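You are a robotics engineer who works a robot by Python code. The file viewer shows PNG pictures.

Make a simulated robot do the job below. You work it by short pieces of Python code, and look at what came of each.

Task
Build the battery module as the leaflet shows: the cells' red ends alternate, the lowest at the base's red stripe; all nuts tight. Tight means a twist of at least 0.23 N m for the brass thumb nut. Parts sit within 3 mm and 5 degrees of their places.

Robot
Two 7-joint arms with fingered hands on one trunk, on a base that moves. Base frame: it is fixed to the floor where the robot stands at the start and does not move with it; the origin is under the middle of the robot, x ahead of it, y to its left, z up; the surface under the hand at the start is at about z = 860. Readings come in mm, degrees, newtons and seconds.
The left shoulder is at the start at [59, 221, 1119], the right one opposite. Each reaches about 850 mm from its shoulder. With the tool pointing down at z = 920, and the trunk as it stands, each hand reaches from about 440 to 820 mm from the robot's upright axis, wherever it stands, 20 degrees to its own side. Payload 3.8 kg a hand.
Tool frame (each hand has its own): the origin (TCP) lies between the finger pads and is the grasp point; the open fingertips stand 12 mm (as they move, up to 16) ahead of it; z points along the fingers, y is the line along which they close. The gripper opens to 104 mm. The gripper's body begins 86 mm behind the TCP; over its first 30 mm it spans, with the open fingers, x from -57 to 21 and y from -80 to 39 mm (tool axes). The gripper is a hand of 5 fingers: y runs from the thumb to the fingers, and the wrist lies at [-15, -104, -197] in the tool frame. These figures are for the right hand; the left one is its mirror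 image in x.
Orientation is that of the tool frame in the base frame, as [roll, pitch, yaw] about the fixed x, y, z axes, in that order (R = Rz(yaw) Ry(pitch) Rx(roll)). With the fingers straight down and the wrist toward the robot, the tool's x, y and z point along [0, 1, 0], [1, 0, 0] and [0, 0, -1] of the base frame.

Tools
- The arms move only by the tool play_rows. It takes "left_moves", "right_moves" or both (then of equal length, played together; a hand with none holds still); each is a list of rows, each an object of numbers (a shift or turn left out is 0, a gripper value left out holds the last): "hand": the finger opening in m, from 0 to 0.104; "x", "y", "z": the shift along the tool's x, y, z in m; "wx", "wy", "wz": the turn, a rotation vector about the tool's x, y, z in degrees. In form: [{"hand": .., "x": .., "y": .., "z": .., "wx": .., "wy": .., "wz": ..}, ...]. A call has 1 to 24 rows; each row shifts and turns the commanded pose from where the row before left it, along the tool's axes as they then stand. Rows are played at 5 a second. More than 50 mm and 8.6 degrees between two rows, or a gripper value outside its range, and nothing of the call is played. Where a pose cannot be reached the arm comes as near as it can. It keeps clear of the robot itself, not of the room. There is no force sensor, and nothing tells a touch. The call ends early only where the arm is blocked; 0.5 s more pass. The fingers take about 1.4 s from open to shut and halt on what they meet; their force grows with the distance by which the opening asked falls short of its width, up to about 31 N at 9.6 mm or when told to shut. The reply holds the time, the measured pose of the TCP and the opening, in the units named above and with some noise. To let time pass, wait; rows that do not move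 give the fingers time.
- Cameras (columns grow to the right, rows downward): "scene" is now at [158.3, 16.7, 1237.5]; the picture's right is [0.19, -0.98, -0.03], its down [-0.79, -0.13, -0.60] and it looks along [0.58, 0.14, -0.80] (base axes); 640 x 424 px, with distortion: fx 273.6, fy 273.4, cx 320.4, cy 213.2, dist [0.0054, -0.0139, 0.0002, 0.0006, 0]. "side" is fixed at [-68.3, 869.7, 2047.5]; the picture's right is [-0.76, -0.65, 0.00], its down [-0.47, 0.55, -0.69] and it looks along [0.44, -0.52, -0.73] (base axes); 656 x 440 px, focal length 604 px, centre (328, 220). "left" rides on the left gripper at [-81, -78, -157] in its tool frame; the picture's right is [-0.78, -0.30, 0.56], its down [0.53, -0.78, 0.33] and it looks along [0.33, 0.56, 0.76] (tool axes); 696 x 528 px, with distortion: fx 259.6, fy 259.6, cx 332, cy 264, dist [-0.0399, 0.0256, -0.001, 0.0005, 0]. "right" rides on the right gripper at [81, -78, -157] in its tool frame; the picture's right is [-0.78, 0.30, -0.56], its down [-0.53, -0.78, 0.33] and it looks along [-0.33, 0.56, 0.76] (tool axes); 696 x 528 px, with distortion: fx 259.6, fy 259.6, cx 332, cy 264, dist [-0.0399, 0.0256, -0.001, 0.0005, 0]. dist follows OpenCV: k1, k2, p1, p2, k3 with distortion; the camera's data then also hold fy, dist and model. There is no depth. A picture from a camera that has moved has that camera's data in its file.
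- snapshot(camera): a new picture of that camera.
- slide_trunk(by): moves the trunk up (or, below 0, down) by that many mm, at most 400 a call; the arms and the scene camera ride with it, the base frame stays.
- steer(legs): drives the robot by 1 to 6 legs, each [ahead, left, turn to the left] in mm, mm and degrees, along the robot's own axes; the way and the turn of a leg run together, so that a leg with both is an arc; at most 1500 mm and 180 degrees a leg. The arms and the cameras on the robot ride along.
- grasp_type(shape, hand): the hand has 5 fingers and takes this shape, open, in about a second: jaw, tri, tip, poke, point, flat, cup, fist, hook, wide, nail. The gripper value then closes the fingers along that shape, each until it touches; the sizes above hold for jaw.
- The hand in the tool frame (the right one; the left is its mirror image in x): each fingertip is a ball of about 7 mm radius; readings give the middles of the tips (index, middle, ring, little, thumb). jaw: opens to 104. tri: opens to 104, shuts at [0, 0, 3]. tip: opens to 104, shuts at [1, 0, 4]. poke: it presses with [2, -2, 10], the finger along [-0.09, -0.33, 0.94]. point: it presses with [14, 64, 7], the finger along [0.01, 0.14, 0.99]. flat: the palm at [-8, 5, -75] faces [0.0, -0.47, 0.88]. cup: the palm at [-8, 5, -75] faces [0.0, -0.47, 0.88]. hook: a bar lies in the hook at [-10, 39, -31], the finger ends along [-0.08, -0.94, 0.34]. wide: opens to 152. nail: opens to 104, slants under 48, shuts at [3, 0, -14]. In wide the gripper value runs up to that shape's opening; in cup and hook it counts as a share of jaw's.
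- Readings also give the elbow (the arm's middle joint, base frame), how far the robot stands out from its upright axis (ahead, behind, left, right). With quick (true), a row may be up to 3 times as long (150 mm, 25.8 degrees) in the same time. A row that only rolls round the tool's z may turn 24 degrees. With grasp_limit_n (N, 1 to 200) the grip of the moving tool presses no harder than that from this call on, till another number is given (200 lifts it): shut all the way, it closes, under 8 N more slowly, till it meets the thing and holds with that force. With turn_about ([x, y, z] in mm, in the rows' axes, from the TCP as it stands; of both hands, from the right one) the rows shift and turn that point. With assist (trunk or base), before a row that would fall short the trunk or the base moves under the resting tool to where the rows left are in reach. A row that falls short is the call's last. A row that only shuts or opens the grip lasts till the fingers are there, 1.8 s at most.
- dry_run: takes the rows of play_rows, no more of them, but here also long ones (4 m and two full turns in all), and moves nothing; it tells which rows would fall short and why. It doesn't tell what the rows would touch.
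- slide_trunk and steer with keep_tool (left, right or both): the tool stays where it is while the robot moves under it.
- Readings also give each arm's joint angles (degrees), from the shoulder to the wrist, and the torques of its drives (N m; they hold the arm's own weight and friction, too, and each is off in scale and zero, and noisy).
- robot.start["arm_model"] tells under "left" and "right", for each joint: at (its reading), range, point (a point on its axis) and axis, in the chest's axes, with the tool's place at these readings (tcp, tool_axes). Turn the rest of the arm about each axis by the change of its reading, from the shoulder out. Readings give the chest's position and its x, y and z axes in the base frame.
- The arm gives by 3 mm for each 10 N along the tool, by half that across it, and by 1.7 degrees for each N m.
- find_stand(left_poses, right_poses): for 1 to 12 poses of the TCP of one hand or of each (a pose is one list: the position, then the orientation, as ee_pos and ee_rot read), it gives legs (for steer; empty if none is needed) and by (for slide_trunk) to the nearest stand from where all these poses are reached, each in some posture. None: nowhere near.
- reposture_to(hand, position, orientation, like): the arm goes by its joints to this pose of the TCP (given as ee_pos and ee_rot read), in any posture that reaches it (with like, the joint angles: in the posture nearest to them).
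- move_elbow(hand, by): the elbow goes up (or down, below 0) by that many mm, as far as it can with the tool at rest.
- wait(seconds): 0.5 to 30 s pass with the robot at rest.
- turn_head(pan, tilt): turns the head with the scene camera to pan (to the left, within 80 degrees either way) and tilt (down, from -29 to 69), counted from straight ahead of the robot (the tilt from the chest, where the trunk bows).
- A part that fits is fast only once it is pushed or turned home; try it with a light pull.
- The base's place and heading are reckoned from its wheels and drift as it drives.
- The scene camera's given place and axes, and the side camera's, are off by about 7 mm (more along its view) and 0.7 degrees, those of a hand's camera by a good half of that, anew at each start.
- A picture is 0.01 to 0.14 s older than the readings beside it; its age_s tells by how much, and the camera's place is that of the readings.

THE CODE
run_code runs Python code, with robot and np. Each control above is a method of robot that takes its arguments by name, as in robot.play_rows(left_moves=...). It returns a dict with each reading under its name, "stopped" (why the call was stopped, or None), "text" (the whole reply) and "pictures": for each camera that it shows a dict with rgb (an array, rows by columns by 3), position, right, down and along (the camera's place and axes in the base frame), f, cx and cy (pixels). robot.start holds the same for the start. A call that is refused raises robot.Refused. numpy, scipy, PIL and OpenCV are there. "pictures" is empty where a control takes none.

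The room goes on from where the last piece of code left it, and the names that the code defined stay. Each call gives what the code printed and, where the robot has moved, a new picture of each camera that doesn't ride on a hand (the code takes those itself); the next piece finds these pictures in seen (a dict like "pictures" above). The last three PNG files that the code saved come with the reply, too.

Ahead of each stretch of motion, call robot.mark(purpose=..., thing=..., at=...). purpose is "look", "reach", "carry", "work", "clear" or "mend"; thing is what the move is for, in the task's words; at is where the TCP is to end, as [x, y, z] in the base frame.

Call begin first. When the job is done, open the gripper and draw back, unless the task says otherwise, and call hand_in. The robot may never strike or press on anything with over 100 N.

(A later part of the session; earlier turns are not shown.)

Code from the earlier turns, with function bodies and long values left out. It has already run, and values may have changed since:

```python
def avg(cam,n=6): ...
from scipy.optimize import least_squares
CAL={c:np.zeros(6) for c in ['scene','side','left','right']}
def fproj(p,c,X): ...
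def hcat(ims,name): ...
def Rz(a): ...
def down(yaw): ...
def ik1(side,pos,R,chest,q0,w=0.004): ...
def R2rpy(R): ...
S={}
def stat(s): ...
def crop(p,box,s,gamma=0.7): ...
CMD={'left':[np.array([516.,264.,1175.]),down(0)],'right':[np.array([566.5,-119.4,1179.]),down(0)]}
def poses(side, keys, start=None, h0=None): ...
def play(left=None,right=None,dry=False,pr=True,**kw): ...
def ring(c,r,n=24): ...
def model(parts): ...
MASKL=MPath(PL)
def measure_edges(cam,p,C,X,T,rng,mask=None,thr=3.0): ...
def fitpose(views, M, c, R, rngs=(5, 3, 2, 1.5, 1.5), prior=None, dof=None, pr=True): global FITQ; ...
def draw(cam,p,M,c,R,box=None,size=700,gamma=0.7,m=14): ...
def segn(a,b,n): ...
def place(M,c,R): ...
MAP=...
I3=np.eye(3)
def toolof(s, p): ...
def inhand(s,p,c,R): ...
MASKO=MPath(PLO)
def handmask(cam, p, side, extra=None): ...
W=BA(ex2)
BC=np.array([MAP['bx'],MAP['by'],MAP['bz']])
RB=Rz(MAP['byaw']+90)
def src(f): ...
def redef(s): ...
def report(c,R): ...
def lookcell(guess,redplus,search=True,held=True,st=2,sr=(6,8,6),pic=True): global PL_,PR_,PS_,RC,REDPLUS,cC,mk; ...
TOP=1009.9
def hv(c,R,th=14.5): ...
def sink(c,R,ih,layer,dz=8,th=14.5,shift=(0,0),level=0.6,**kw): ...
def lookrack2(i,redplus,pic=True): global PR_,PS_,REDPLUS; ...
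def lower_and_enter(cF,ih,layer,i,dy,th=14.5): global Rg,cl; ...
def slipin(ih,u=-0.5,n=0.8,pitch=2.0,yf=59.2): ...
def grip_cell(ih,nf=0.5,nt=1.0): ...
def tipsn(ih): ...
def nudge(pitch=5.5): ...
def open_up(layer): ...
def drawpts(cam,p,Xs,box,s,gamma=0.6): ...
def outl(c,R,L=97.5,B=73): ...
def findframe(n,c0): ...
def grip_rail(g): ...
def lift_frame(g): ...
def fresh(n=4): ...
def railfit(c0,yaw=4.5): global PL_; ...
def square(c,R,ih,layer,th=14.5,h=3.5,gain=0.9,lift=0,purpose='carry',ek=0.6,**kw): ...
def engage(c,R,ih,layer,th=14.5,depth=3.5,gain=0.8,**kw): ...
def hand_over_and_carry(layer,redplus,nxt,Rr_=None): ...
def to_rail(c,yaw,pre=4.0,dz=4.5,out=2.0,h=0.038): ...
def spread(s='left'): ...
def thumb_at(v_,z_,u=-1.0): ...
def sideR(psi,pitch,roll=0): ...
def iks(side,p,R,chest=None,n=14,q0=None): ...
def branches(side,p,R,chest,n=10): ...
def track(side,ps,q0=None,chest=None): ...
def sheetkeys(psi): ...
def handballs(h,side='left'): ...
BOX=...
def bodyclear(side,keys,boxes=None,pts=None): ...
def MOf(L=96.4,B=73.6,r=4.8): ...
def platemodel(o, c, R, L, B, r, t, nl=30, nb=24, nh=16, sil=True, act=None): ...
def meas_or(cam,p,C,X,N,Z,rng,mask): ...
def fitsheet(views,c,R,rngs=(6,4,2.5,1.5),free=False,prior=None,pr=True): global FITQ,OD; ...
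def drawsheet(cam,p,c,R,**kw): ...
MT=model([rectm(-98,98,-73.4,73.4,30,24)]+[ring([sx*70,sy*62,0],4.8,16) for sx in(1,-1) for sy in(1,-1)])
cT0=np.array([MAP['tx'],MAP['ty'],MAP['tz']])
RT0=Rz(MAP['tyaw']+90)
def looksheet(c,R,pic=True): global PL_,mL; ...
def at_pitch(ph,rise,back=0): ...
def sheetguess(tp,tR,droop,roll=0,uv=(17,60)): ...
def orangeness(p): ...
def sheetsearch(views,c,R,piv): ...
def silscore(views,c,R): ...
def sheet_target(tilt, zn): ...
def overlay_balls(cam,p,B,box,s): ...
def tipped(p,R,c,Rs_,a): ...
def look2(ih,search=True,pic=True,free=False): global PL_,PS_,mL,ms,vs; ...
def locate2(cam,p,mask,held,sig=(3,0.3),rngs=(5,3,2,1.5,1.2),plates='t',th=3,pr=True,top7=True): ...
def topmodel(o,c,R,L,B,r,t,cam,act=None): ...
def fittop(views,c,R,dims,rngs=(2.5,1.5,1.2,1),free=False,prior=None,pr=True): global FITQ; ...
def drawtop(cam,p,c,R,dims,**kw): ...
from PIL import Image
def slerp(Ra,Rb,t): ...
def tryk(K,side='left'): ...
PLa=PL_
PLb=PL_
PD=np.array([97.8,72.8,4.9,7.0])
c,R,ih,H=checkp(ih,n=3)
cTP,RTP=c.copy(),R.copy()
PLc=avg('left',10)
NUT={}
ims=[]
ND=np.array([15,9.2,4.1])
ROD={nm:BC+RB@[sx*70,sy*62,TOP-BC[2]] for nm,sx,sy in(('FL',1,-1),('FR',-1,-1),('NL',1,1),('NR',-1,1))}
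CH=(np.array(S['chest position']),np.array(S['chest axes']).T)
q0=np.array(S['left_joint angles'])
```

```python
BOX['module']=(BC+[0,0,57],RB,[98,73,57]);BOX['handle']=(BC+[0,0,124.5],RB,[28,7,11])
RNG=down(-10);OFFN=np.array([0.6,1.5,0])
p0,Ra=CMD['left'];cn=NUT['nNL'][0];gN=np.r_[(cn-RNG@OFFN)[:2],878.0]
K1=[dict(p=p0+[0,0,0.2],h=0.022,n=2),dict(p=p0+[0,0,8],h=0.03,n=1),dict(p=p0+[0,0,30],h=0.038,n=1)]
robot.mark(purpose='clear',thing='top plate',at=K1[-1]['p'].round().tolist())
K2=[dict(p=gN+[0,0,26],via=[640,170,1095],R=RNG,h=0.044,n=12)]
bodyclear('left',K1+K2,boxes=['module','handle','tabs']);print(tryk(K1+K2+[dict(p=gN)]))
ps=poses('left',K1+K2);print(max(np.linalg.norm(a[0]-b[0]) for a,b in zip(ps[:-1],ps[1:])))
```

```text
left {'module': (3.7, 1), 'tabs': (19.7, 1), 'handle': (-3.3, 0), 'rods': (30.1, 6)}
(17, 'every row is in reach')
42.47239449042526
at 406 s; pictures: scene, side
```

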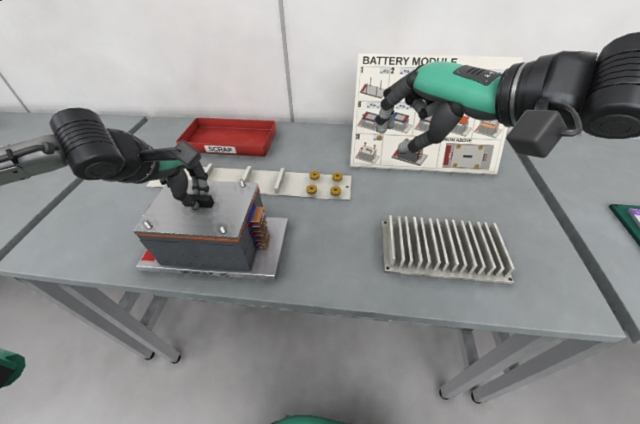

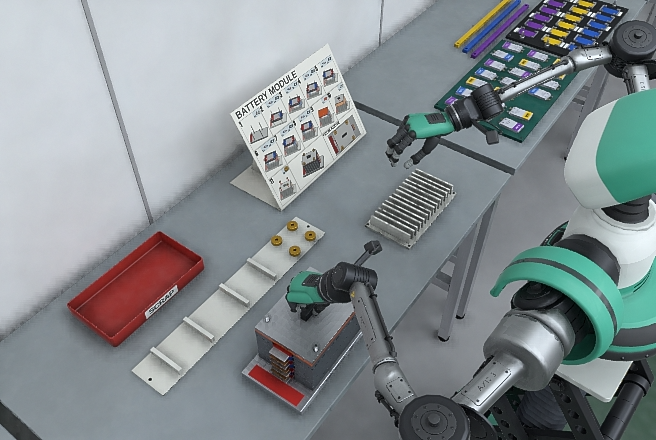

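```python
K1=[dict(p=p0+[0,0,0.2],h=0.026,n=2),dict(p=p0+[0,0,8],h=0.032,n=1),dict(p=p0+[0,0,30],h=0.038,n=1)]
play(K1)
THING='brass thumb nut'
robot.mark(purpose='reach',thing=THING,at=gN.round().tolist())
play([dict(p=gN+[0,0,22],via=[640,170,1085],R=RNG,h=0.044,n=12)]);stat('left')
PL_=avg('left',5);PS_=avg('scene',5);PD_=avg('side',5)
Image.fromarray(PL_['rgb']).resize((1392,1056),Image.BICUBIC).save('b.png')
m=handmask('left',PL_,'left',MASKO)
cn1,Rn1,d,n,q=fitnut([('left',PL_,None,1)],NUT['nNL'][0],NUT['nNL'][1],ND,free=(0,1,5),ph=False);print(cn1,n,q,inhand('left',PL_,cn1,Rn1)[0])
drawnut('left',PL_,cn1,Rn1,ND,size=700,m=40).save('a.png')
```

```text
left t 408.6 n 4 at [438.5, 334.8, 1037.5] err [ 0.69  0.   -0.13] [0.22, -0.21, -0.05] w 36.8 q [55.5, 91.5, -56.0, 128.3, 59.3, -60.2, 52.9]
left t 411.5 n 12 at [645.8, 159.6, 899.0] err [-2.21 -1.73 -1.  ] [0.05, 0.3, -0.1] w 43.2 q [63.0, 31.5, -66.6, 69.4, 47.2, -53.9, 29.3]
left [645.8, 159.6, 899.0] [-179.7, 0.0, 79.9] w 43.2 q [63.0, 31.5, -66.6, 69.4, 47.2, -53.9, 29.3] tq [17.09, 2.44, 5.86, 5.11, -0.6, 0.66, -0.03] tips [[-9.5, 28.6, 3.9], [8.1, 29.7, 3.9], [25.5, -7.1, -55.2], [37.0, -8.7, -62.2], [0.9, -30.3, 3.5]]
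[649.8  162.06 877.23] 49 0.1496867035815706 [ 2.41  2.35 21.65]
at 411 s; pictures: scene, side, b.png, a.png
```

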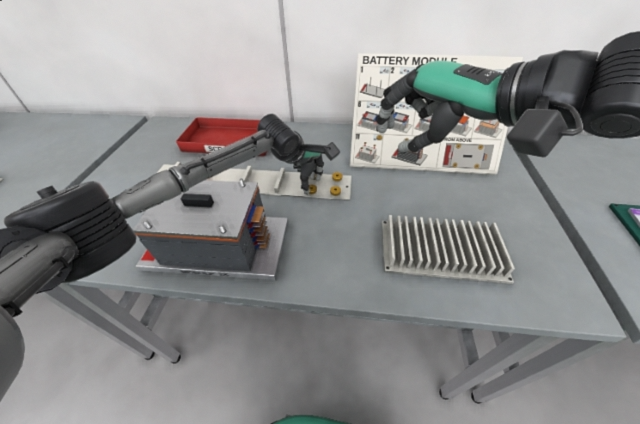

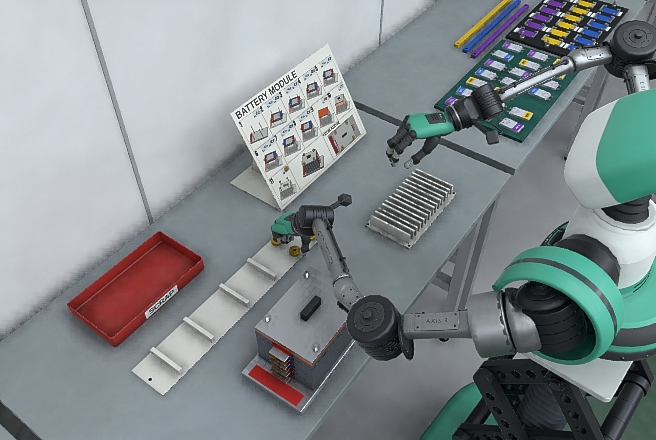

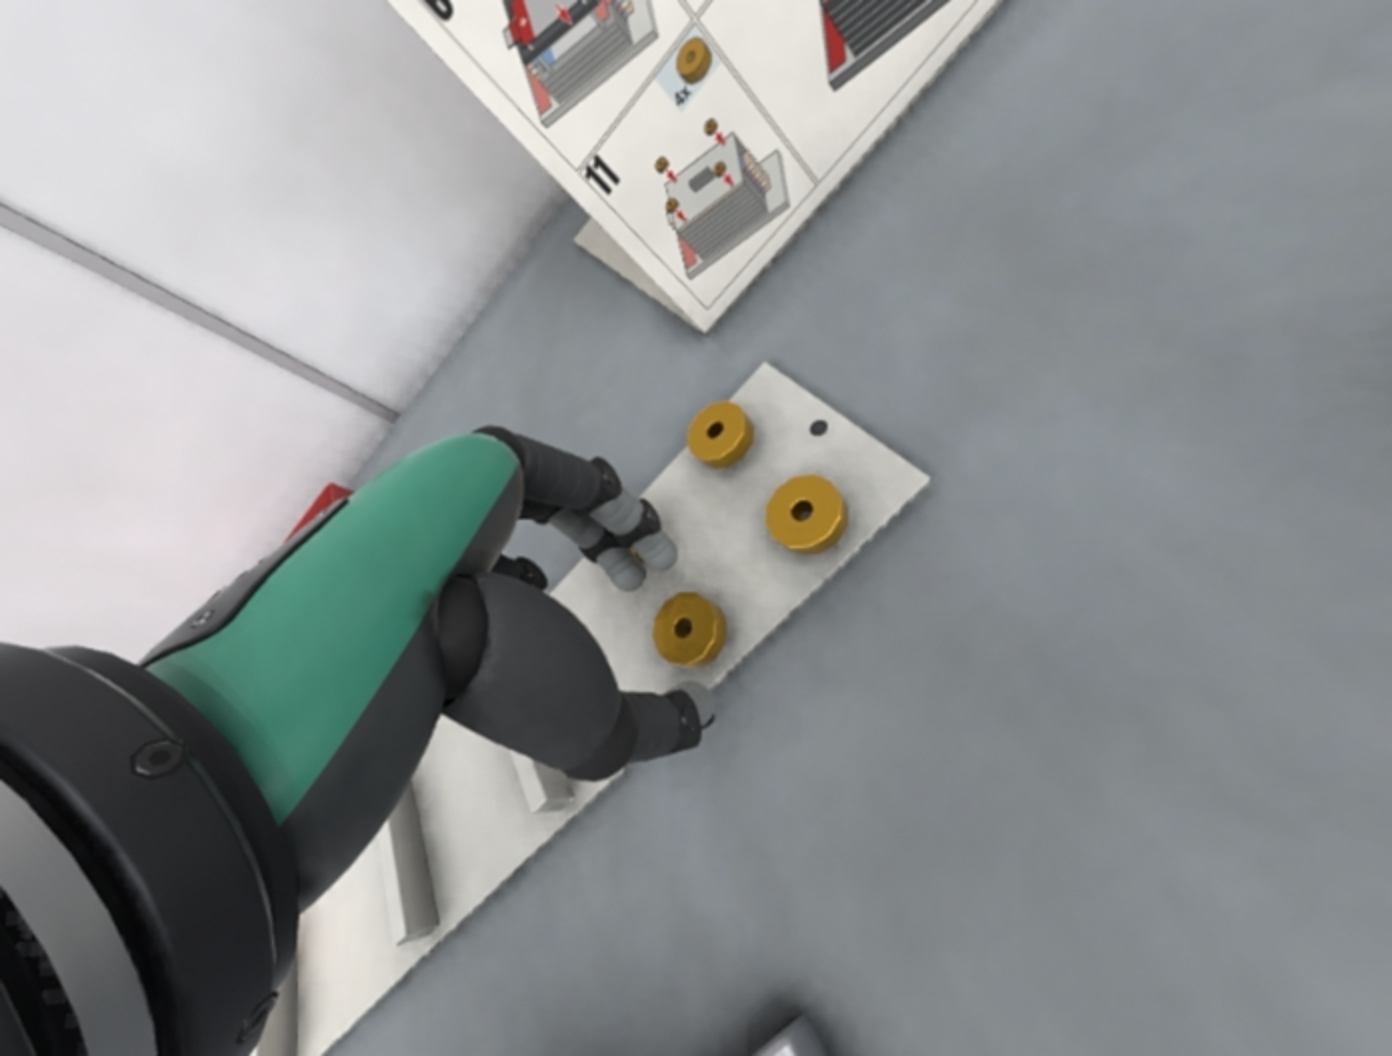

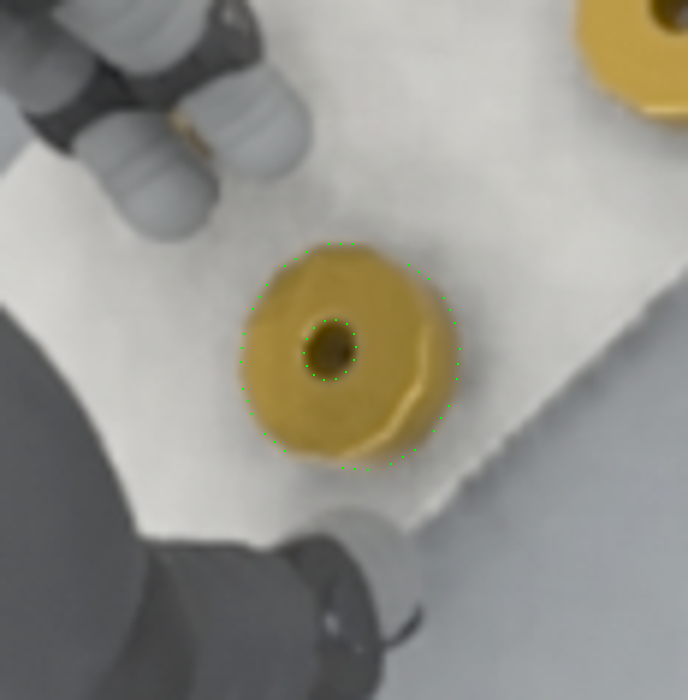

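```python
PLd=PL_
Rb_=Rz(94.33);cb=(W['nbFR']+W['nbNR'])/2
Mb=model([segn([0,-47,0],[0,47,0],20),segn([3,-49.5,0],[120,-49.5,0],20),segn([3,49.5,0],[120,49.5,0],20),ring([10,0,0],3.5,12)])
cb1,Rb1=fitpose([('left',p,MASKO,1) for p in(PLa,PLb,PLd)],Mb,cb,Rb_,rngs=(4,3,2,1.5),dof=[1,1,1,0,0,1])
hcat([draw('left',p,Mb,cb1,Rb1,size=500) for p in(PLa,PLb,PLd)],'a.png')
vs=[]
for cam,p,wt in(('scene',PS_,1),('side',PD_,1)):
    m=handmask(cam,p,'left');locate3(cam,p,m,(cTP+[0,0,0.5],RTP),th=0.1);vs.append((cam,p,m,wt))
c,R=fittop(vs,cTP,RTP,PD);hcat([drawtop(cam,p,c,R,PD,size=700) for cam,p,m,wt in vs],'b.png')
```

```text
fit [(72, 0.24), (25, 0.24), (60, 0.22)] c [686.86, 60.22, 864.29] rpy [0.0, 0.0, 94.5]
loc scene 174 0.26 [-0.46  0.09 -0.14 -0.01  0.   -0.01]
loc side 219 0.37 [-0.11 -0.02  0.06 -0.   -0.03 -0.06]
top fit [(110, 0.4), (119, 0.3)] ([-0.49, -1.69, 115.84], [1.31, -0.31, 0.41])
at 411 s; pictures: a.png, b.png
```

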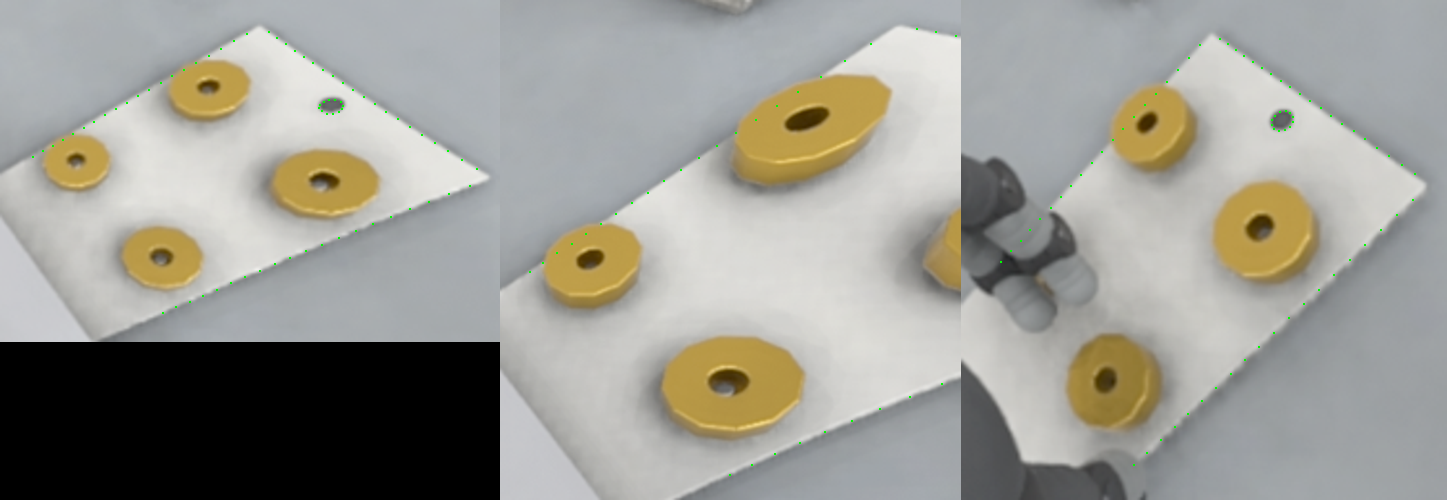

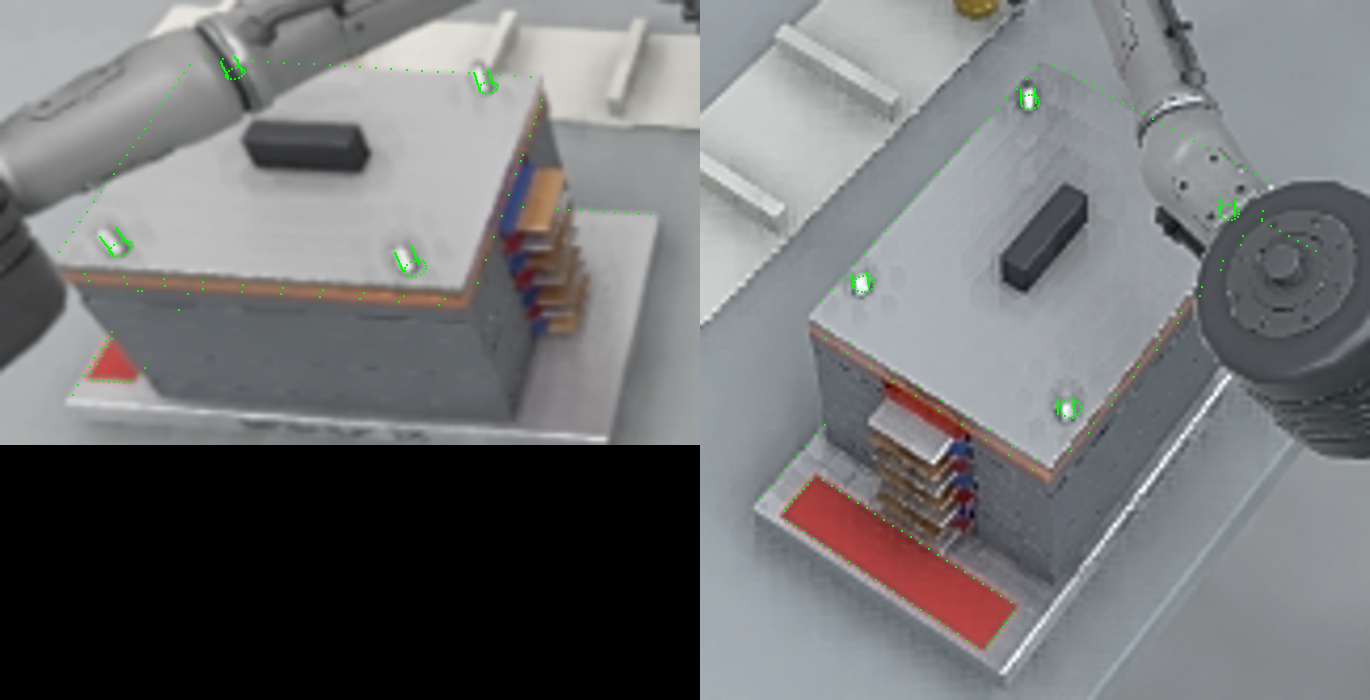

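```python
g=gN+[0.6,1.3,0.8]
robot.mark(purpose='reach',thing=THING,at=g.round().tolist())
play([dict(p=g+[0,0,7],h=0.042,n=1),dict(p=g+[0,0,0.4],h=0.038,n=1),dict(p=g+[0,0,0.3],h=0.030,n=1),dict(p=g+[0,0,0.2],h=0.012,n=2),dict(p=g,h=0.0,n=2)],grasp_limit_n=15);stat('left')
PL_=avg('left',5)
cn1,Rn1,d,n,q=fitnut([('left',PL_,handmask('left',PL_,'left'),1)],cn1,Rn1,ND,free=(0,1,5),ph=False);print(cn1,n,q,inhand('left',PL_,cn1,Rn1)[0])
drawnut('left',PL_,cn1,Rn1,ND,size=800,m=40).save('a.png')
```

```text
left t 414.1 n 7 at [648.0, 162.0, 879.6] err [-0.61 -0.63  0.8 ] [0.03, 0.2, -0.0] w 24.6 q [61.6, 30.3, -66.8, 66.4, 46.6, -51.1, 28.4]
left [648.0, 162.0, 879.6] [-179.8, 0.0, 80.0] w 24.6 q [61.6, 30.3, -66.8, 66.4, 46.6, -51.1, 28.4] tq [17.77, 1.97, 5.79, 5.05, -0.48, 0.6, -0.06] tips [[-8.7, 19.9, 4.4], [9.7, 17.3, 3.2], [24.9, -6.9, -63.0], [36.3, -7.6, -68.8], [0.3, -16.7, 2.8]]
[649.09 161.38 877.23] 25 0.10351890574611296 [-1.15 -0.18  0.77]
at 414 s; pictures: scene, side, a.png
```

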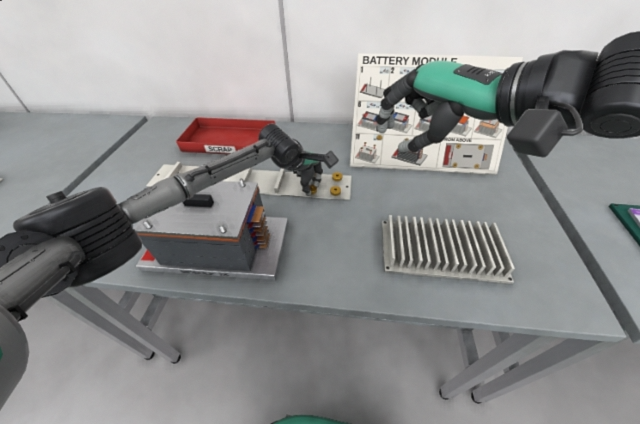

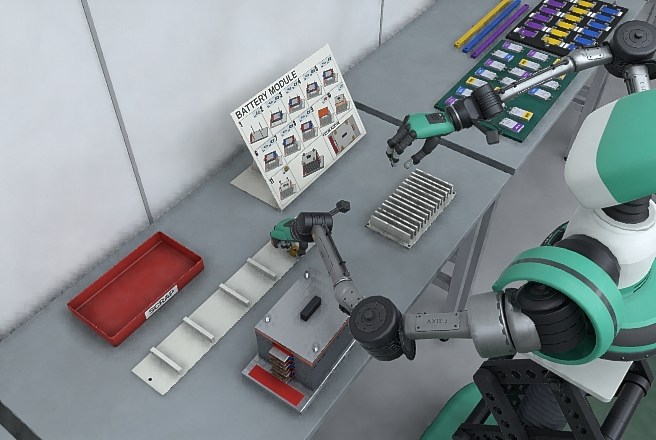

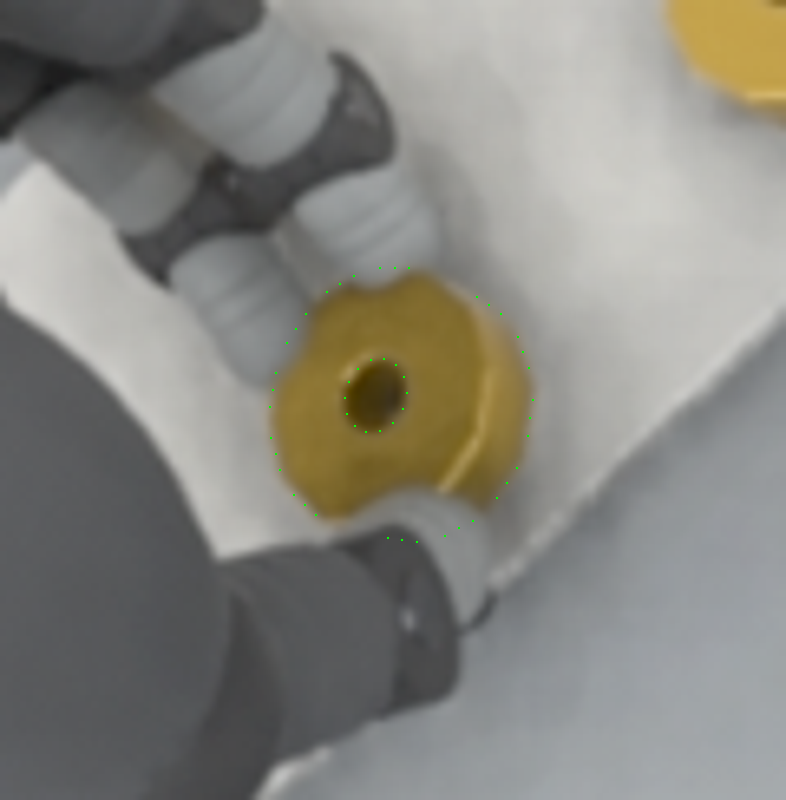

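```python
robot.mark(purpose='carry',thing=THING,at=(ROD['FR']+[0,0,20]).round().tolist())
play([dict(p=g+[0,0,6],n=1),dict(p=g+[0,0,14],n=1),dict(p=g+[0,0,26],n=1)]);stat('left')
PL_=avg('left',5);tp,tR=toolof('left',PL_)
cn2,Rn2,d,n,q=fitnut([('left',PL_,handmask('left',PL_,'left'),1)],tp+tR@[-1.15,-0.18,0.77],Rn1,ND,free=(0,1,2,5),ph=False);print(cn2,n,q,inhand('left',PL_,cn2,Rn2)[0])
drawnut('left',PL_,cn2,Rn2,ND,size=800,m=40).save('a.png')
```

```text
left t 415.1 n 3 at [649.9, 160.4, 905.7] err [ 1.29 -2.23  0.9 ] [0.03, 0.2, -0.0] w 24.6 q [64.2, 31.5, -67.6, 68.6, 48.4, -53.6, 29.0]
left [649.9, 160.4, 905.7] [-179.8, 0.0, 80.0] w 24.6 q [64.2, 31.5, -67.6, 68.6, 48.4, -53.6, 29.0] tq [18.59, 1.57, 6.31, 4.57, -0.46, 0.55, -0.1] tips [[-8.7, 19.9, 4.4], [9.7, 17.3, 3.2], [24.9, -4.4, -66.7], [36.4, -5.9, -71.6], [0.3, -16.7, 2.8]]
[650.8  161.54 902.5 ] 23 0.10293344932730895 [-0.13  0.8   2.54]
at 415 s; pictures: scene, side, a.png
```

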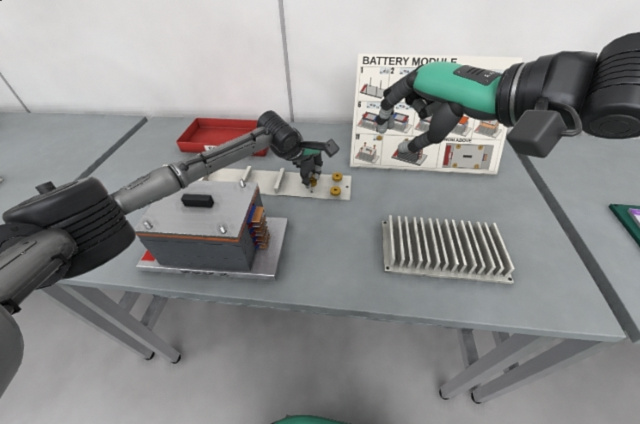

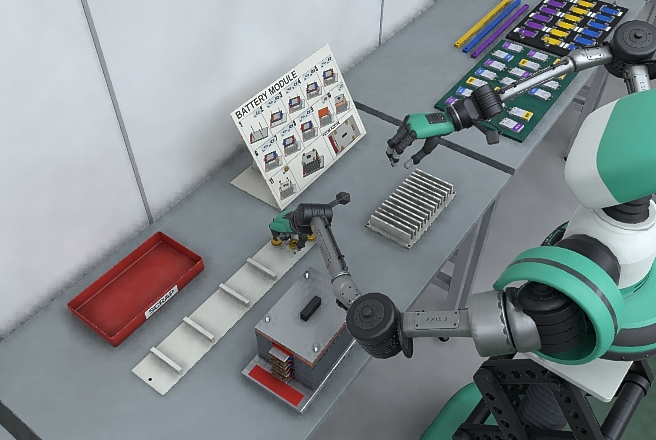

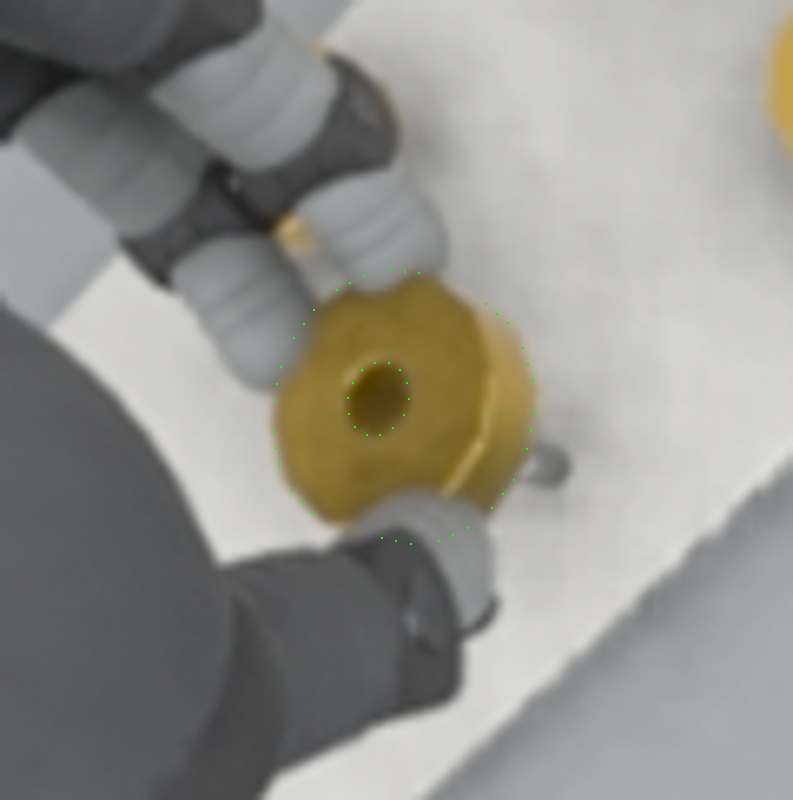

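```python
ihN=np.array([-0.2,0.7,2.4]);RN0=down(40)
pH=ROD['FR']+[0,0,13+5]-RN0@ihN;print(pH)
K=[dict(p=pH+[14,-11,14],via=[625,182,1060],R=RN0,n=8),dict(p=pH,n=2)]
pts=ihN+np.array([[15*np.cos(a),15*np.sin(a),13] for a in np.linspace(0,6.28,12)]+[[0,0,13]])
bodyclear('left',K,boxes=['module','handle'],pts=pts);bodyclear('left',K,boxes=['module','handle'])
print(tryk(K+[dict(R=down(-40),w=20),dict(R=down(-120),w=20)]))
ps=poses('left',K);print(max(np.linalg.norm(a[0]-b[0]) for a,b in zip([CMD['left']]+ps[:-1],ps)))
```

```text
[ 505.3   271.71 1030.3 ]
left {'module': (22.2, 9), 'handle': (54.8, 9), 'rods': (5.0, 9)}
left {'module': (26.4, 9), 'handle': (56.8, 9), 'rods': (9.5, 9)}
(18, 'every row is in reach')
37.285984539624614
at 415 s; pictures: scene, side
```

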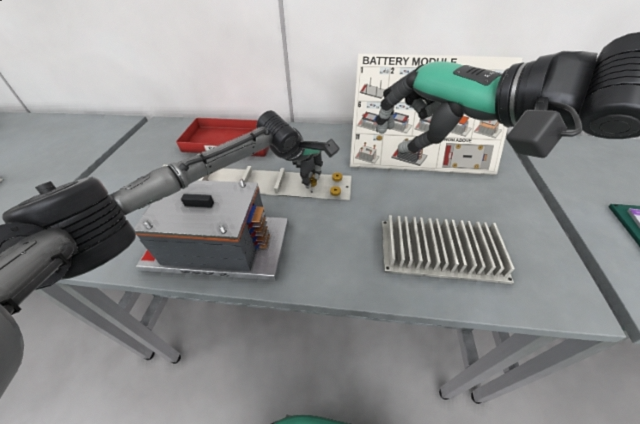

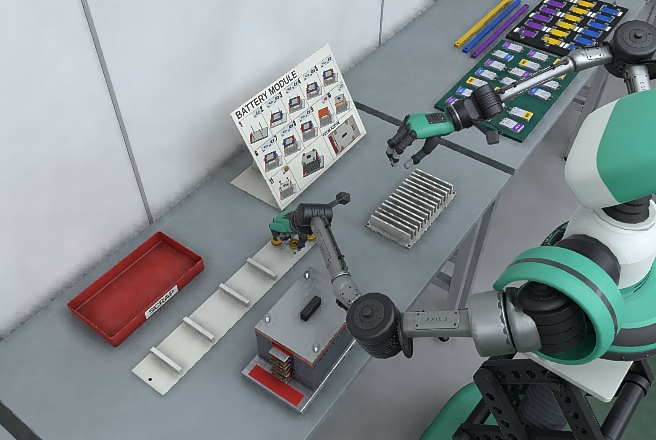

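```python
robot.mark(purpose='carry',thing=THING,at=pH.round().tolist())
play(K);stat('left')
PL_=avg('left',6);PS_=avg('scene',6);PD_=avg('side',6)
Image.fromarray(PL_['rgb']).resize((1392,1056),Image.BICUBIC).save('b.png')
redef('''
def around(cam,p,X,half,size=500,gamma=0.75):
    u,v=np.round(fproj(p,p.get('C',CAL[cam]),X)[0]).astype(int);return crop(p,(u-half,v-half,u+half,v+half),size/(2*half),gamma)
''')
hcat([around('scene',PS_,ROD['FR']+[0,0,8],25),around('side',PD_,ROD['FR']+[0,0,8],25),around('left',PL_,ROD['FR']+[0,0,8],45)],'a.png')
```

```text
left t 417.6 n 10 at [503.6, 270.3, 1030.2] err [-1.7  -1.41 -0.1 ] [-0.04, 0.36, -0.1] w 24.6 q [62.8, 56.3, -58.7, 113.4, 39.7, -99.8, 83.9]
left [503.6, 270.3, 1030.2] [-179.7, -0.2, 129.9] w 24.6 q [62.8, 56.3, -58.7, 113.4, 39.7, -99.8, 83.9] tq [13.93, 3.14, 6.73, 3.28, -0.93, -0.04, -0.1] tips [[-8.7, 19.9, 4.4], [9.7, 17.3, 3.2], [24.9, -4.4, -66.7], [36.4, -5.9, -71.6], [0.3, -16.7, 2.8]]
at 418 s; pictures: scene, side, b.png, a.png
```

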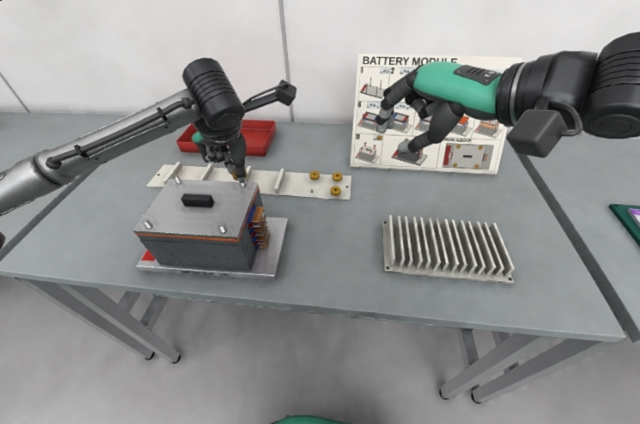

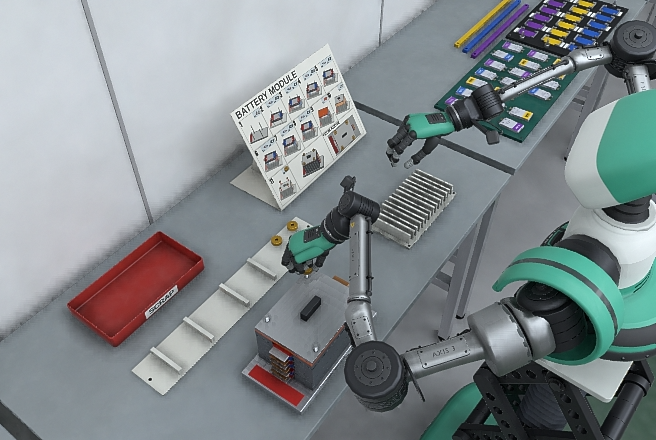

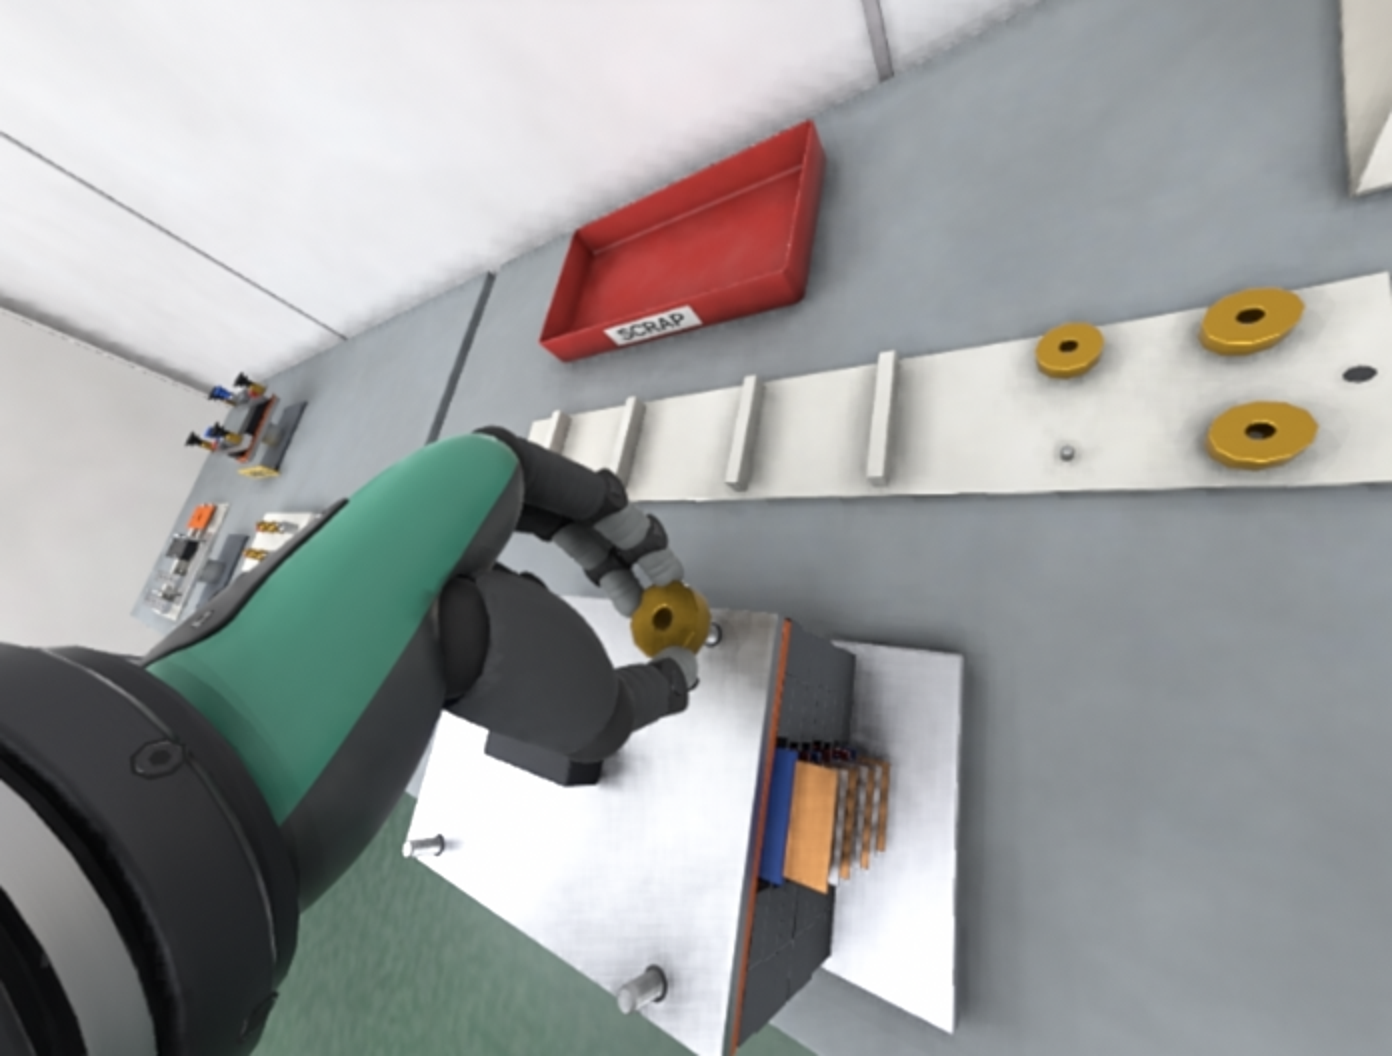

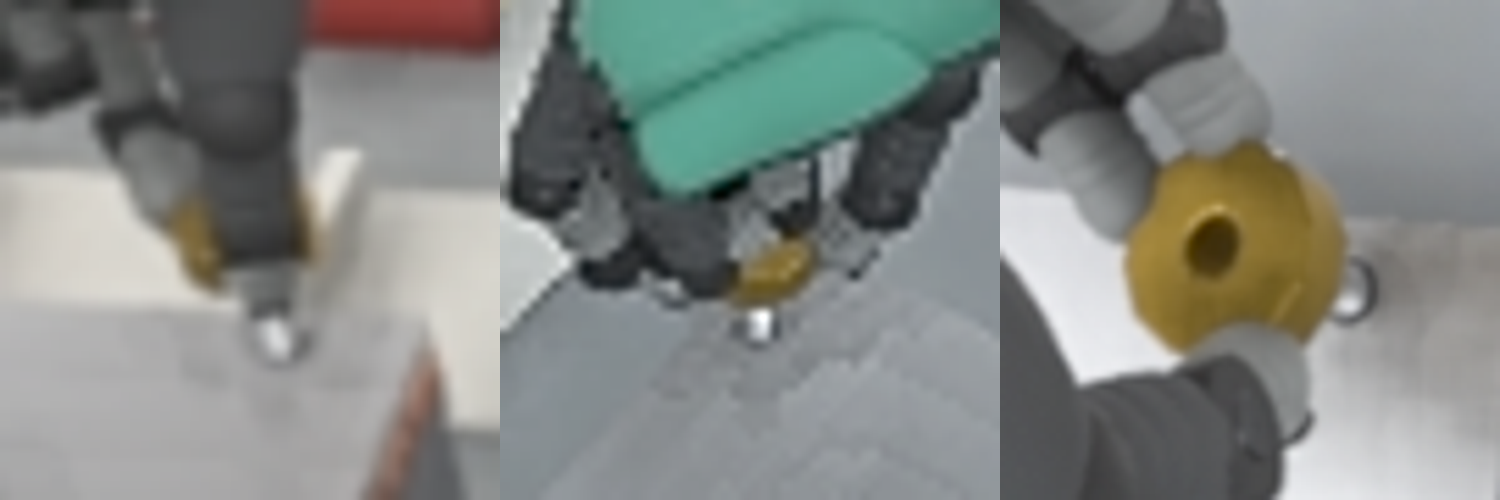

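```python
redef('''
def rodm(o,nms=('FL','FR','NL','NR'),z0=116,z1=128):
    ps=[]
    for nm in nms:
        q=np.r_[ROD[nm][:2],BC[2]];d=(q-o)[:2];d/=np.linalg.norm(d);nn=np.array([-d[1],d[0],0])
        for sg in(1,-1): ps.append(segn(q+sg*3.9*nn+[0,0,z0],q+sg*3.9*nn+[0,0,z1],8))
    return model(ps)
def platem(nms=('FL','FR','NL','NR')):
    return model([rectm(-PD[0],PD[0],-PD[1],PD[1],30,24)]+[ring([sx*70,sy*62,0],4.9,14) for nm,sx,sy in(('FL',1,-1),('FR',-1,-1),('NL',1,1),('NR',-1,1)) if nm in nms])
def ballmask(cam,p,m,balls):
    m2=MPath();m2.m[:]=m.m if m is not None else 0
    for X,r in balls:
        if (X-p['position'])@p['along']>20: cv2.fillPoly(m2.m,[np.clip(np.round(sph(cam,p,X,r)),-999,1999).astype(np.int32)],1)
    return m2
def rodhide(o,X):
    # plate points hidden by the rods
    hid=np.zeros(len(X),bool)
    for q in ROD.values():
        for z in np.linspace(cTP[2]+2,TOP,8):
            t=(z-o[2])/(X[:,2]-o[2]);P=o+(X-o)*t[:,None];hid|=(t<1)&(np.linalg.norm(P[:,:2]-q[:2],axis=1)<4.4)
    return hid
def locate4(cam,p,mask,free=False,sig=(2,0.25),rngs=(4,2.5,1.5,1.2),nms=('FL','FR','NL','NR'),pr=True):
    o=p['position'];X,T=static(MAP,o,z0=116,z1=128,plates='');X,T=X[:-160],T[:-160]
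    v=~occl(o,X,cTP,RB,th=113,win=False)&~occl(o,X,cTP-[0,0,18],RB,th=90,L=140,B=30,win=False);A=model([(X[v],T[v])]+([rodm(o,nms)] if nms else []))
    M=platem(nms);v=~rodhide(o,place(M,cTP,RTP)[0]);M=(M[0][v],M[1][v])
    x=np.zeros(10);sg=np.array([sig[0]]*3+[sig[1]]*3+([1,1,0.7,0.5] if free else [1e-3]*4))
    al=lambda x:model([A,place(M,cTP+x[6:9],Rz(x[9])@RTP)])
    for rng in rngs:
        ok,uv,nr=measure_edges(cam,p,CAL[cam]+x[:6],*al(x),rng,mask)
        for it in range(2):
            g=lambda x:((fproj(p,CAL[cam]+x[:6],al(x)[0][ok])-uv[ok])*nr[ok]).sum(1)
            w=1/np.sqrt(1+(g(x)/(0.3*rng))**2)
            x=least_squares(lambda x:np.r_[w*g(x),0.8*x/sg],x,method='lm').x
    p['C']=CAL[cam]+x[:6];X,T=al(x);p['vis']=(X[ok],T[ok])
    if pr: print('loc',cam,ok.sum(),np.median(np.abs(g(x))).round(2),x.round(2) if free else x[:6].round(2))
    return x
''')
cTP=np.r_[BC[:2],BC[2]+113.8];RTP=RB.copy()
tp,tR=toolof('left',PL_);cn=tp+tR@ihN;hm=handmask('left',PL_,'left',MASKL)
m=ballmask('left',PL_,hm,[(cn-[0,0,5],18)])
x=locate4('left',PL_,m,free=True)
draw('left',PL_,PL_['vis'],np.zeros(3),I3,size=1100).save('a.png')
tp,tR=toolof('left',PL_);Rn3=tR@(RNG.T@Rn2)
for fr in((0,1,5),(0,1,2,5),(0,1,2,3,4,5)):
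    cn3,Rn4,d,n,q=fitnut([('left',PL_,hm,1)],tp+tR@ihN,Rn3,ND,free=fr,ph=False,rngs=(2.5,1.5,1));print((cn3-ROD['FR']).round(2),R2rpy(Rn4).round(1),n,round(q,2),inhand('left',PL_,cn3,Rn4)[0])
drawnut('left',PL_,cn3,Rn4,ND,size=600,m=20).save('b.png')
```

```text
loc left 131 0.17 [-0.68  0.15  1.67  0.09  0.16  0.05  0.   -0.5   0.35 -0.06]
[-0.55  0.67 16.82] [ 0.1  0.2 54.8] 16 0.16 [-0.35  0.58  2.4 ]
[-0.53  1.32 15.94] [ 0.1  0.2 56.7] 18 0.11 [0.13 1.01 3.28]
[-0.73 -1.06 19.48] [ 3.8 -3.2 56.2] 16 0.12 [-1.57 -0.66 -0.26]
at 418 s; pictures: a.png, b.png
```

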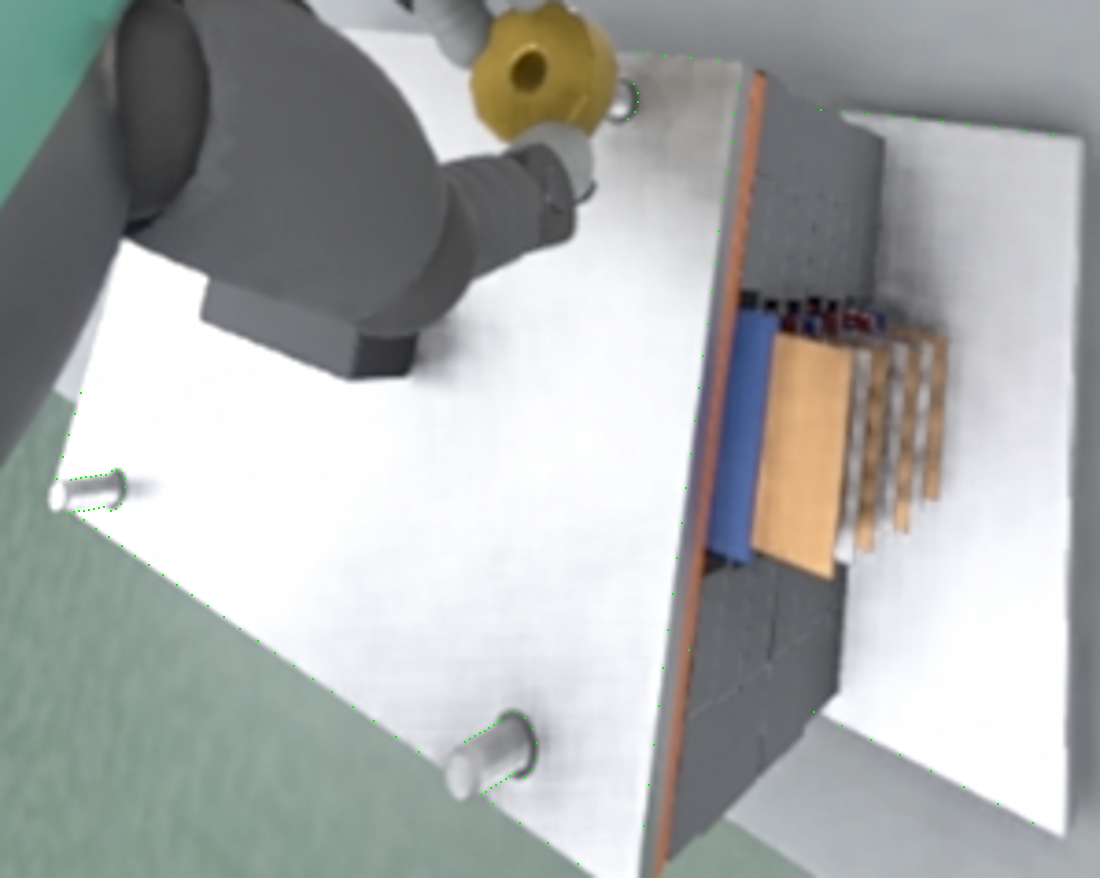

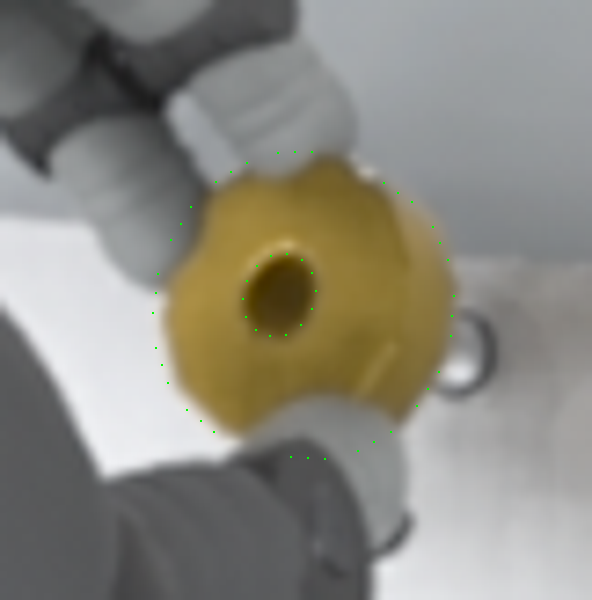

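```python
redef('''
def tipmask(cam,p,side='left',r=8.3):
    tp,tR=toolof(side,p) if cam==side else meas(side);tips=np.array(S[side+'_fingertips']);B=[]
    for i,ds in((0,[[0,5,-6],[0,10,-14]]),(1,[[0,5,-6],[0,10,-14]]),(4,[[0,-3,-6],[0,-6,-12],[0,-9,-18],[0,-12,-24]])):
        B.append((tp+tR@tips[i],r))
        for d in ds: B.append((tp+tR@(tips[i]+d),r+0.7))
    return ballmask(cam,p,None,B)
''')
tm=tipmask('left',PL_)
for fr in((0,1,5),(0,1,2,5),(0,1,2,3,4,5)):
    cn3,Rn4,d,n,q=fitnut([('left',PL_,tm,1)],tp+tR@ihN,Rn3,ND,free=fr,ph=False,rngs=(2.5,1.5,1));print((cn3-ROD['FR']).round(2),R2rpy(Rn4).round(1),n,round(q,2),inhand('left',PL_,cn3,Rn4)[0])
    if fr==(0,1,2,5): cN,RN=cn3,Rn4
for cam,p in(('scene',PS_),('side',PD_)): locate4(cam,p,ballmask(cam,p,handmask(cam,p,'left'),[(cN-[0,0,5],18)]),sig=(0.8,0.08),rngs=(2,1.5,1.2),free=True)
hcat([drawnut('left',PL_,cN,RN,ND,size=560,m=20),drawnut('scene',PS_,cN,RN,ND,size=560,m=8),drawnut('side',PD_,cN,RN,ND,size=560,m=8)],'b.png')
```

```text
[-0.51  0.64 16.82] [ 0.1  0.2 51.2] 32 0.11 [-0.4   0.59  2.4 ]
[-0.51  0.96 16.38] [ 0.1  0.2 52.4] 33 0.19 [-0.15  0.8   2.84]
[-0.54  0.38 17.17] [-0.5 -0.5 53.9] 30 0.12 [-0.58  0.41  2.05]
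loc scene 219 0.14 [-0.21  0.23  0.14 -0.02 -0.01 -0.03 -0.17  0.09  0.17 -0.08]
loc side 223 0.18 [-0.07  0.06  0.13 -0.01 -0.01 -0.01 -0.02  0.07  0.09 -0.09]
at 418 s; pictures: b.png
```

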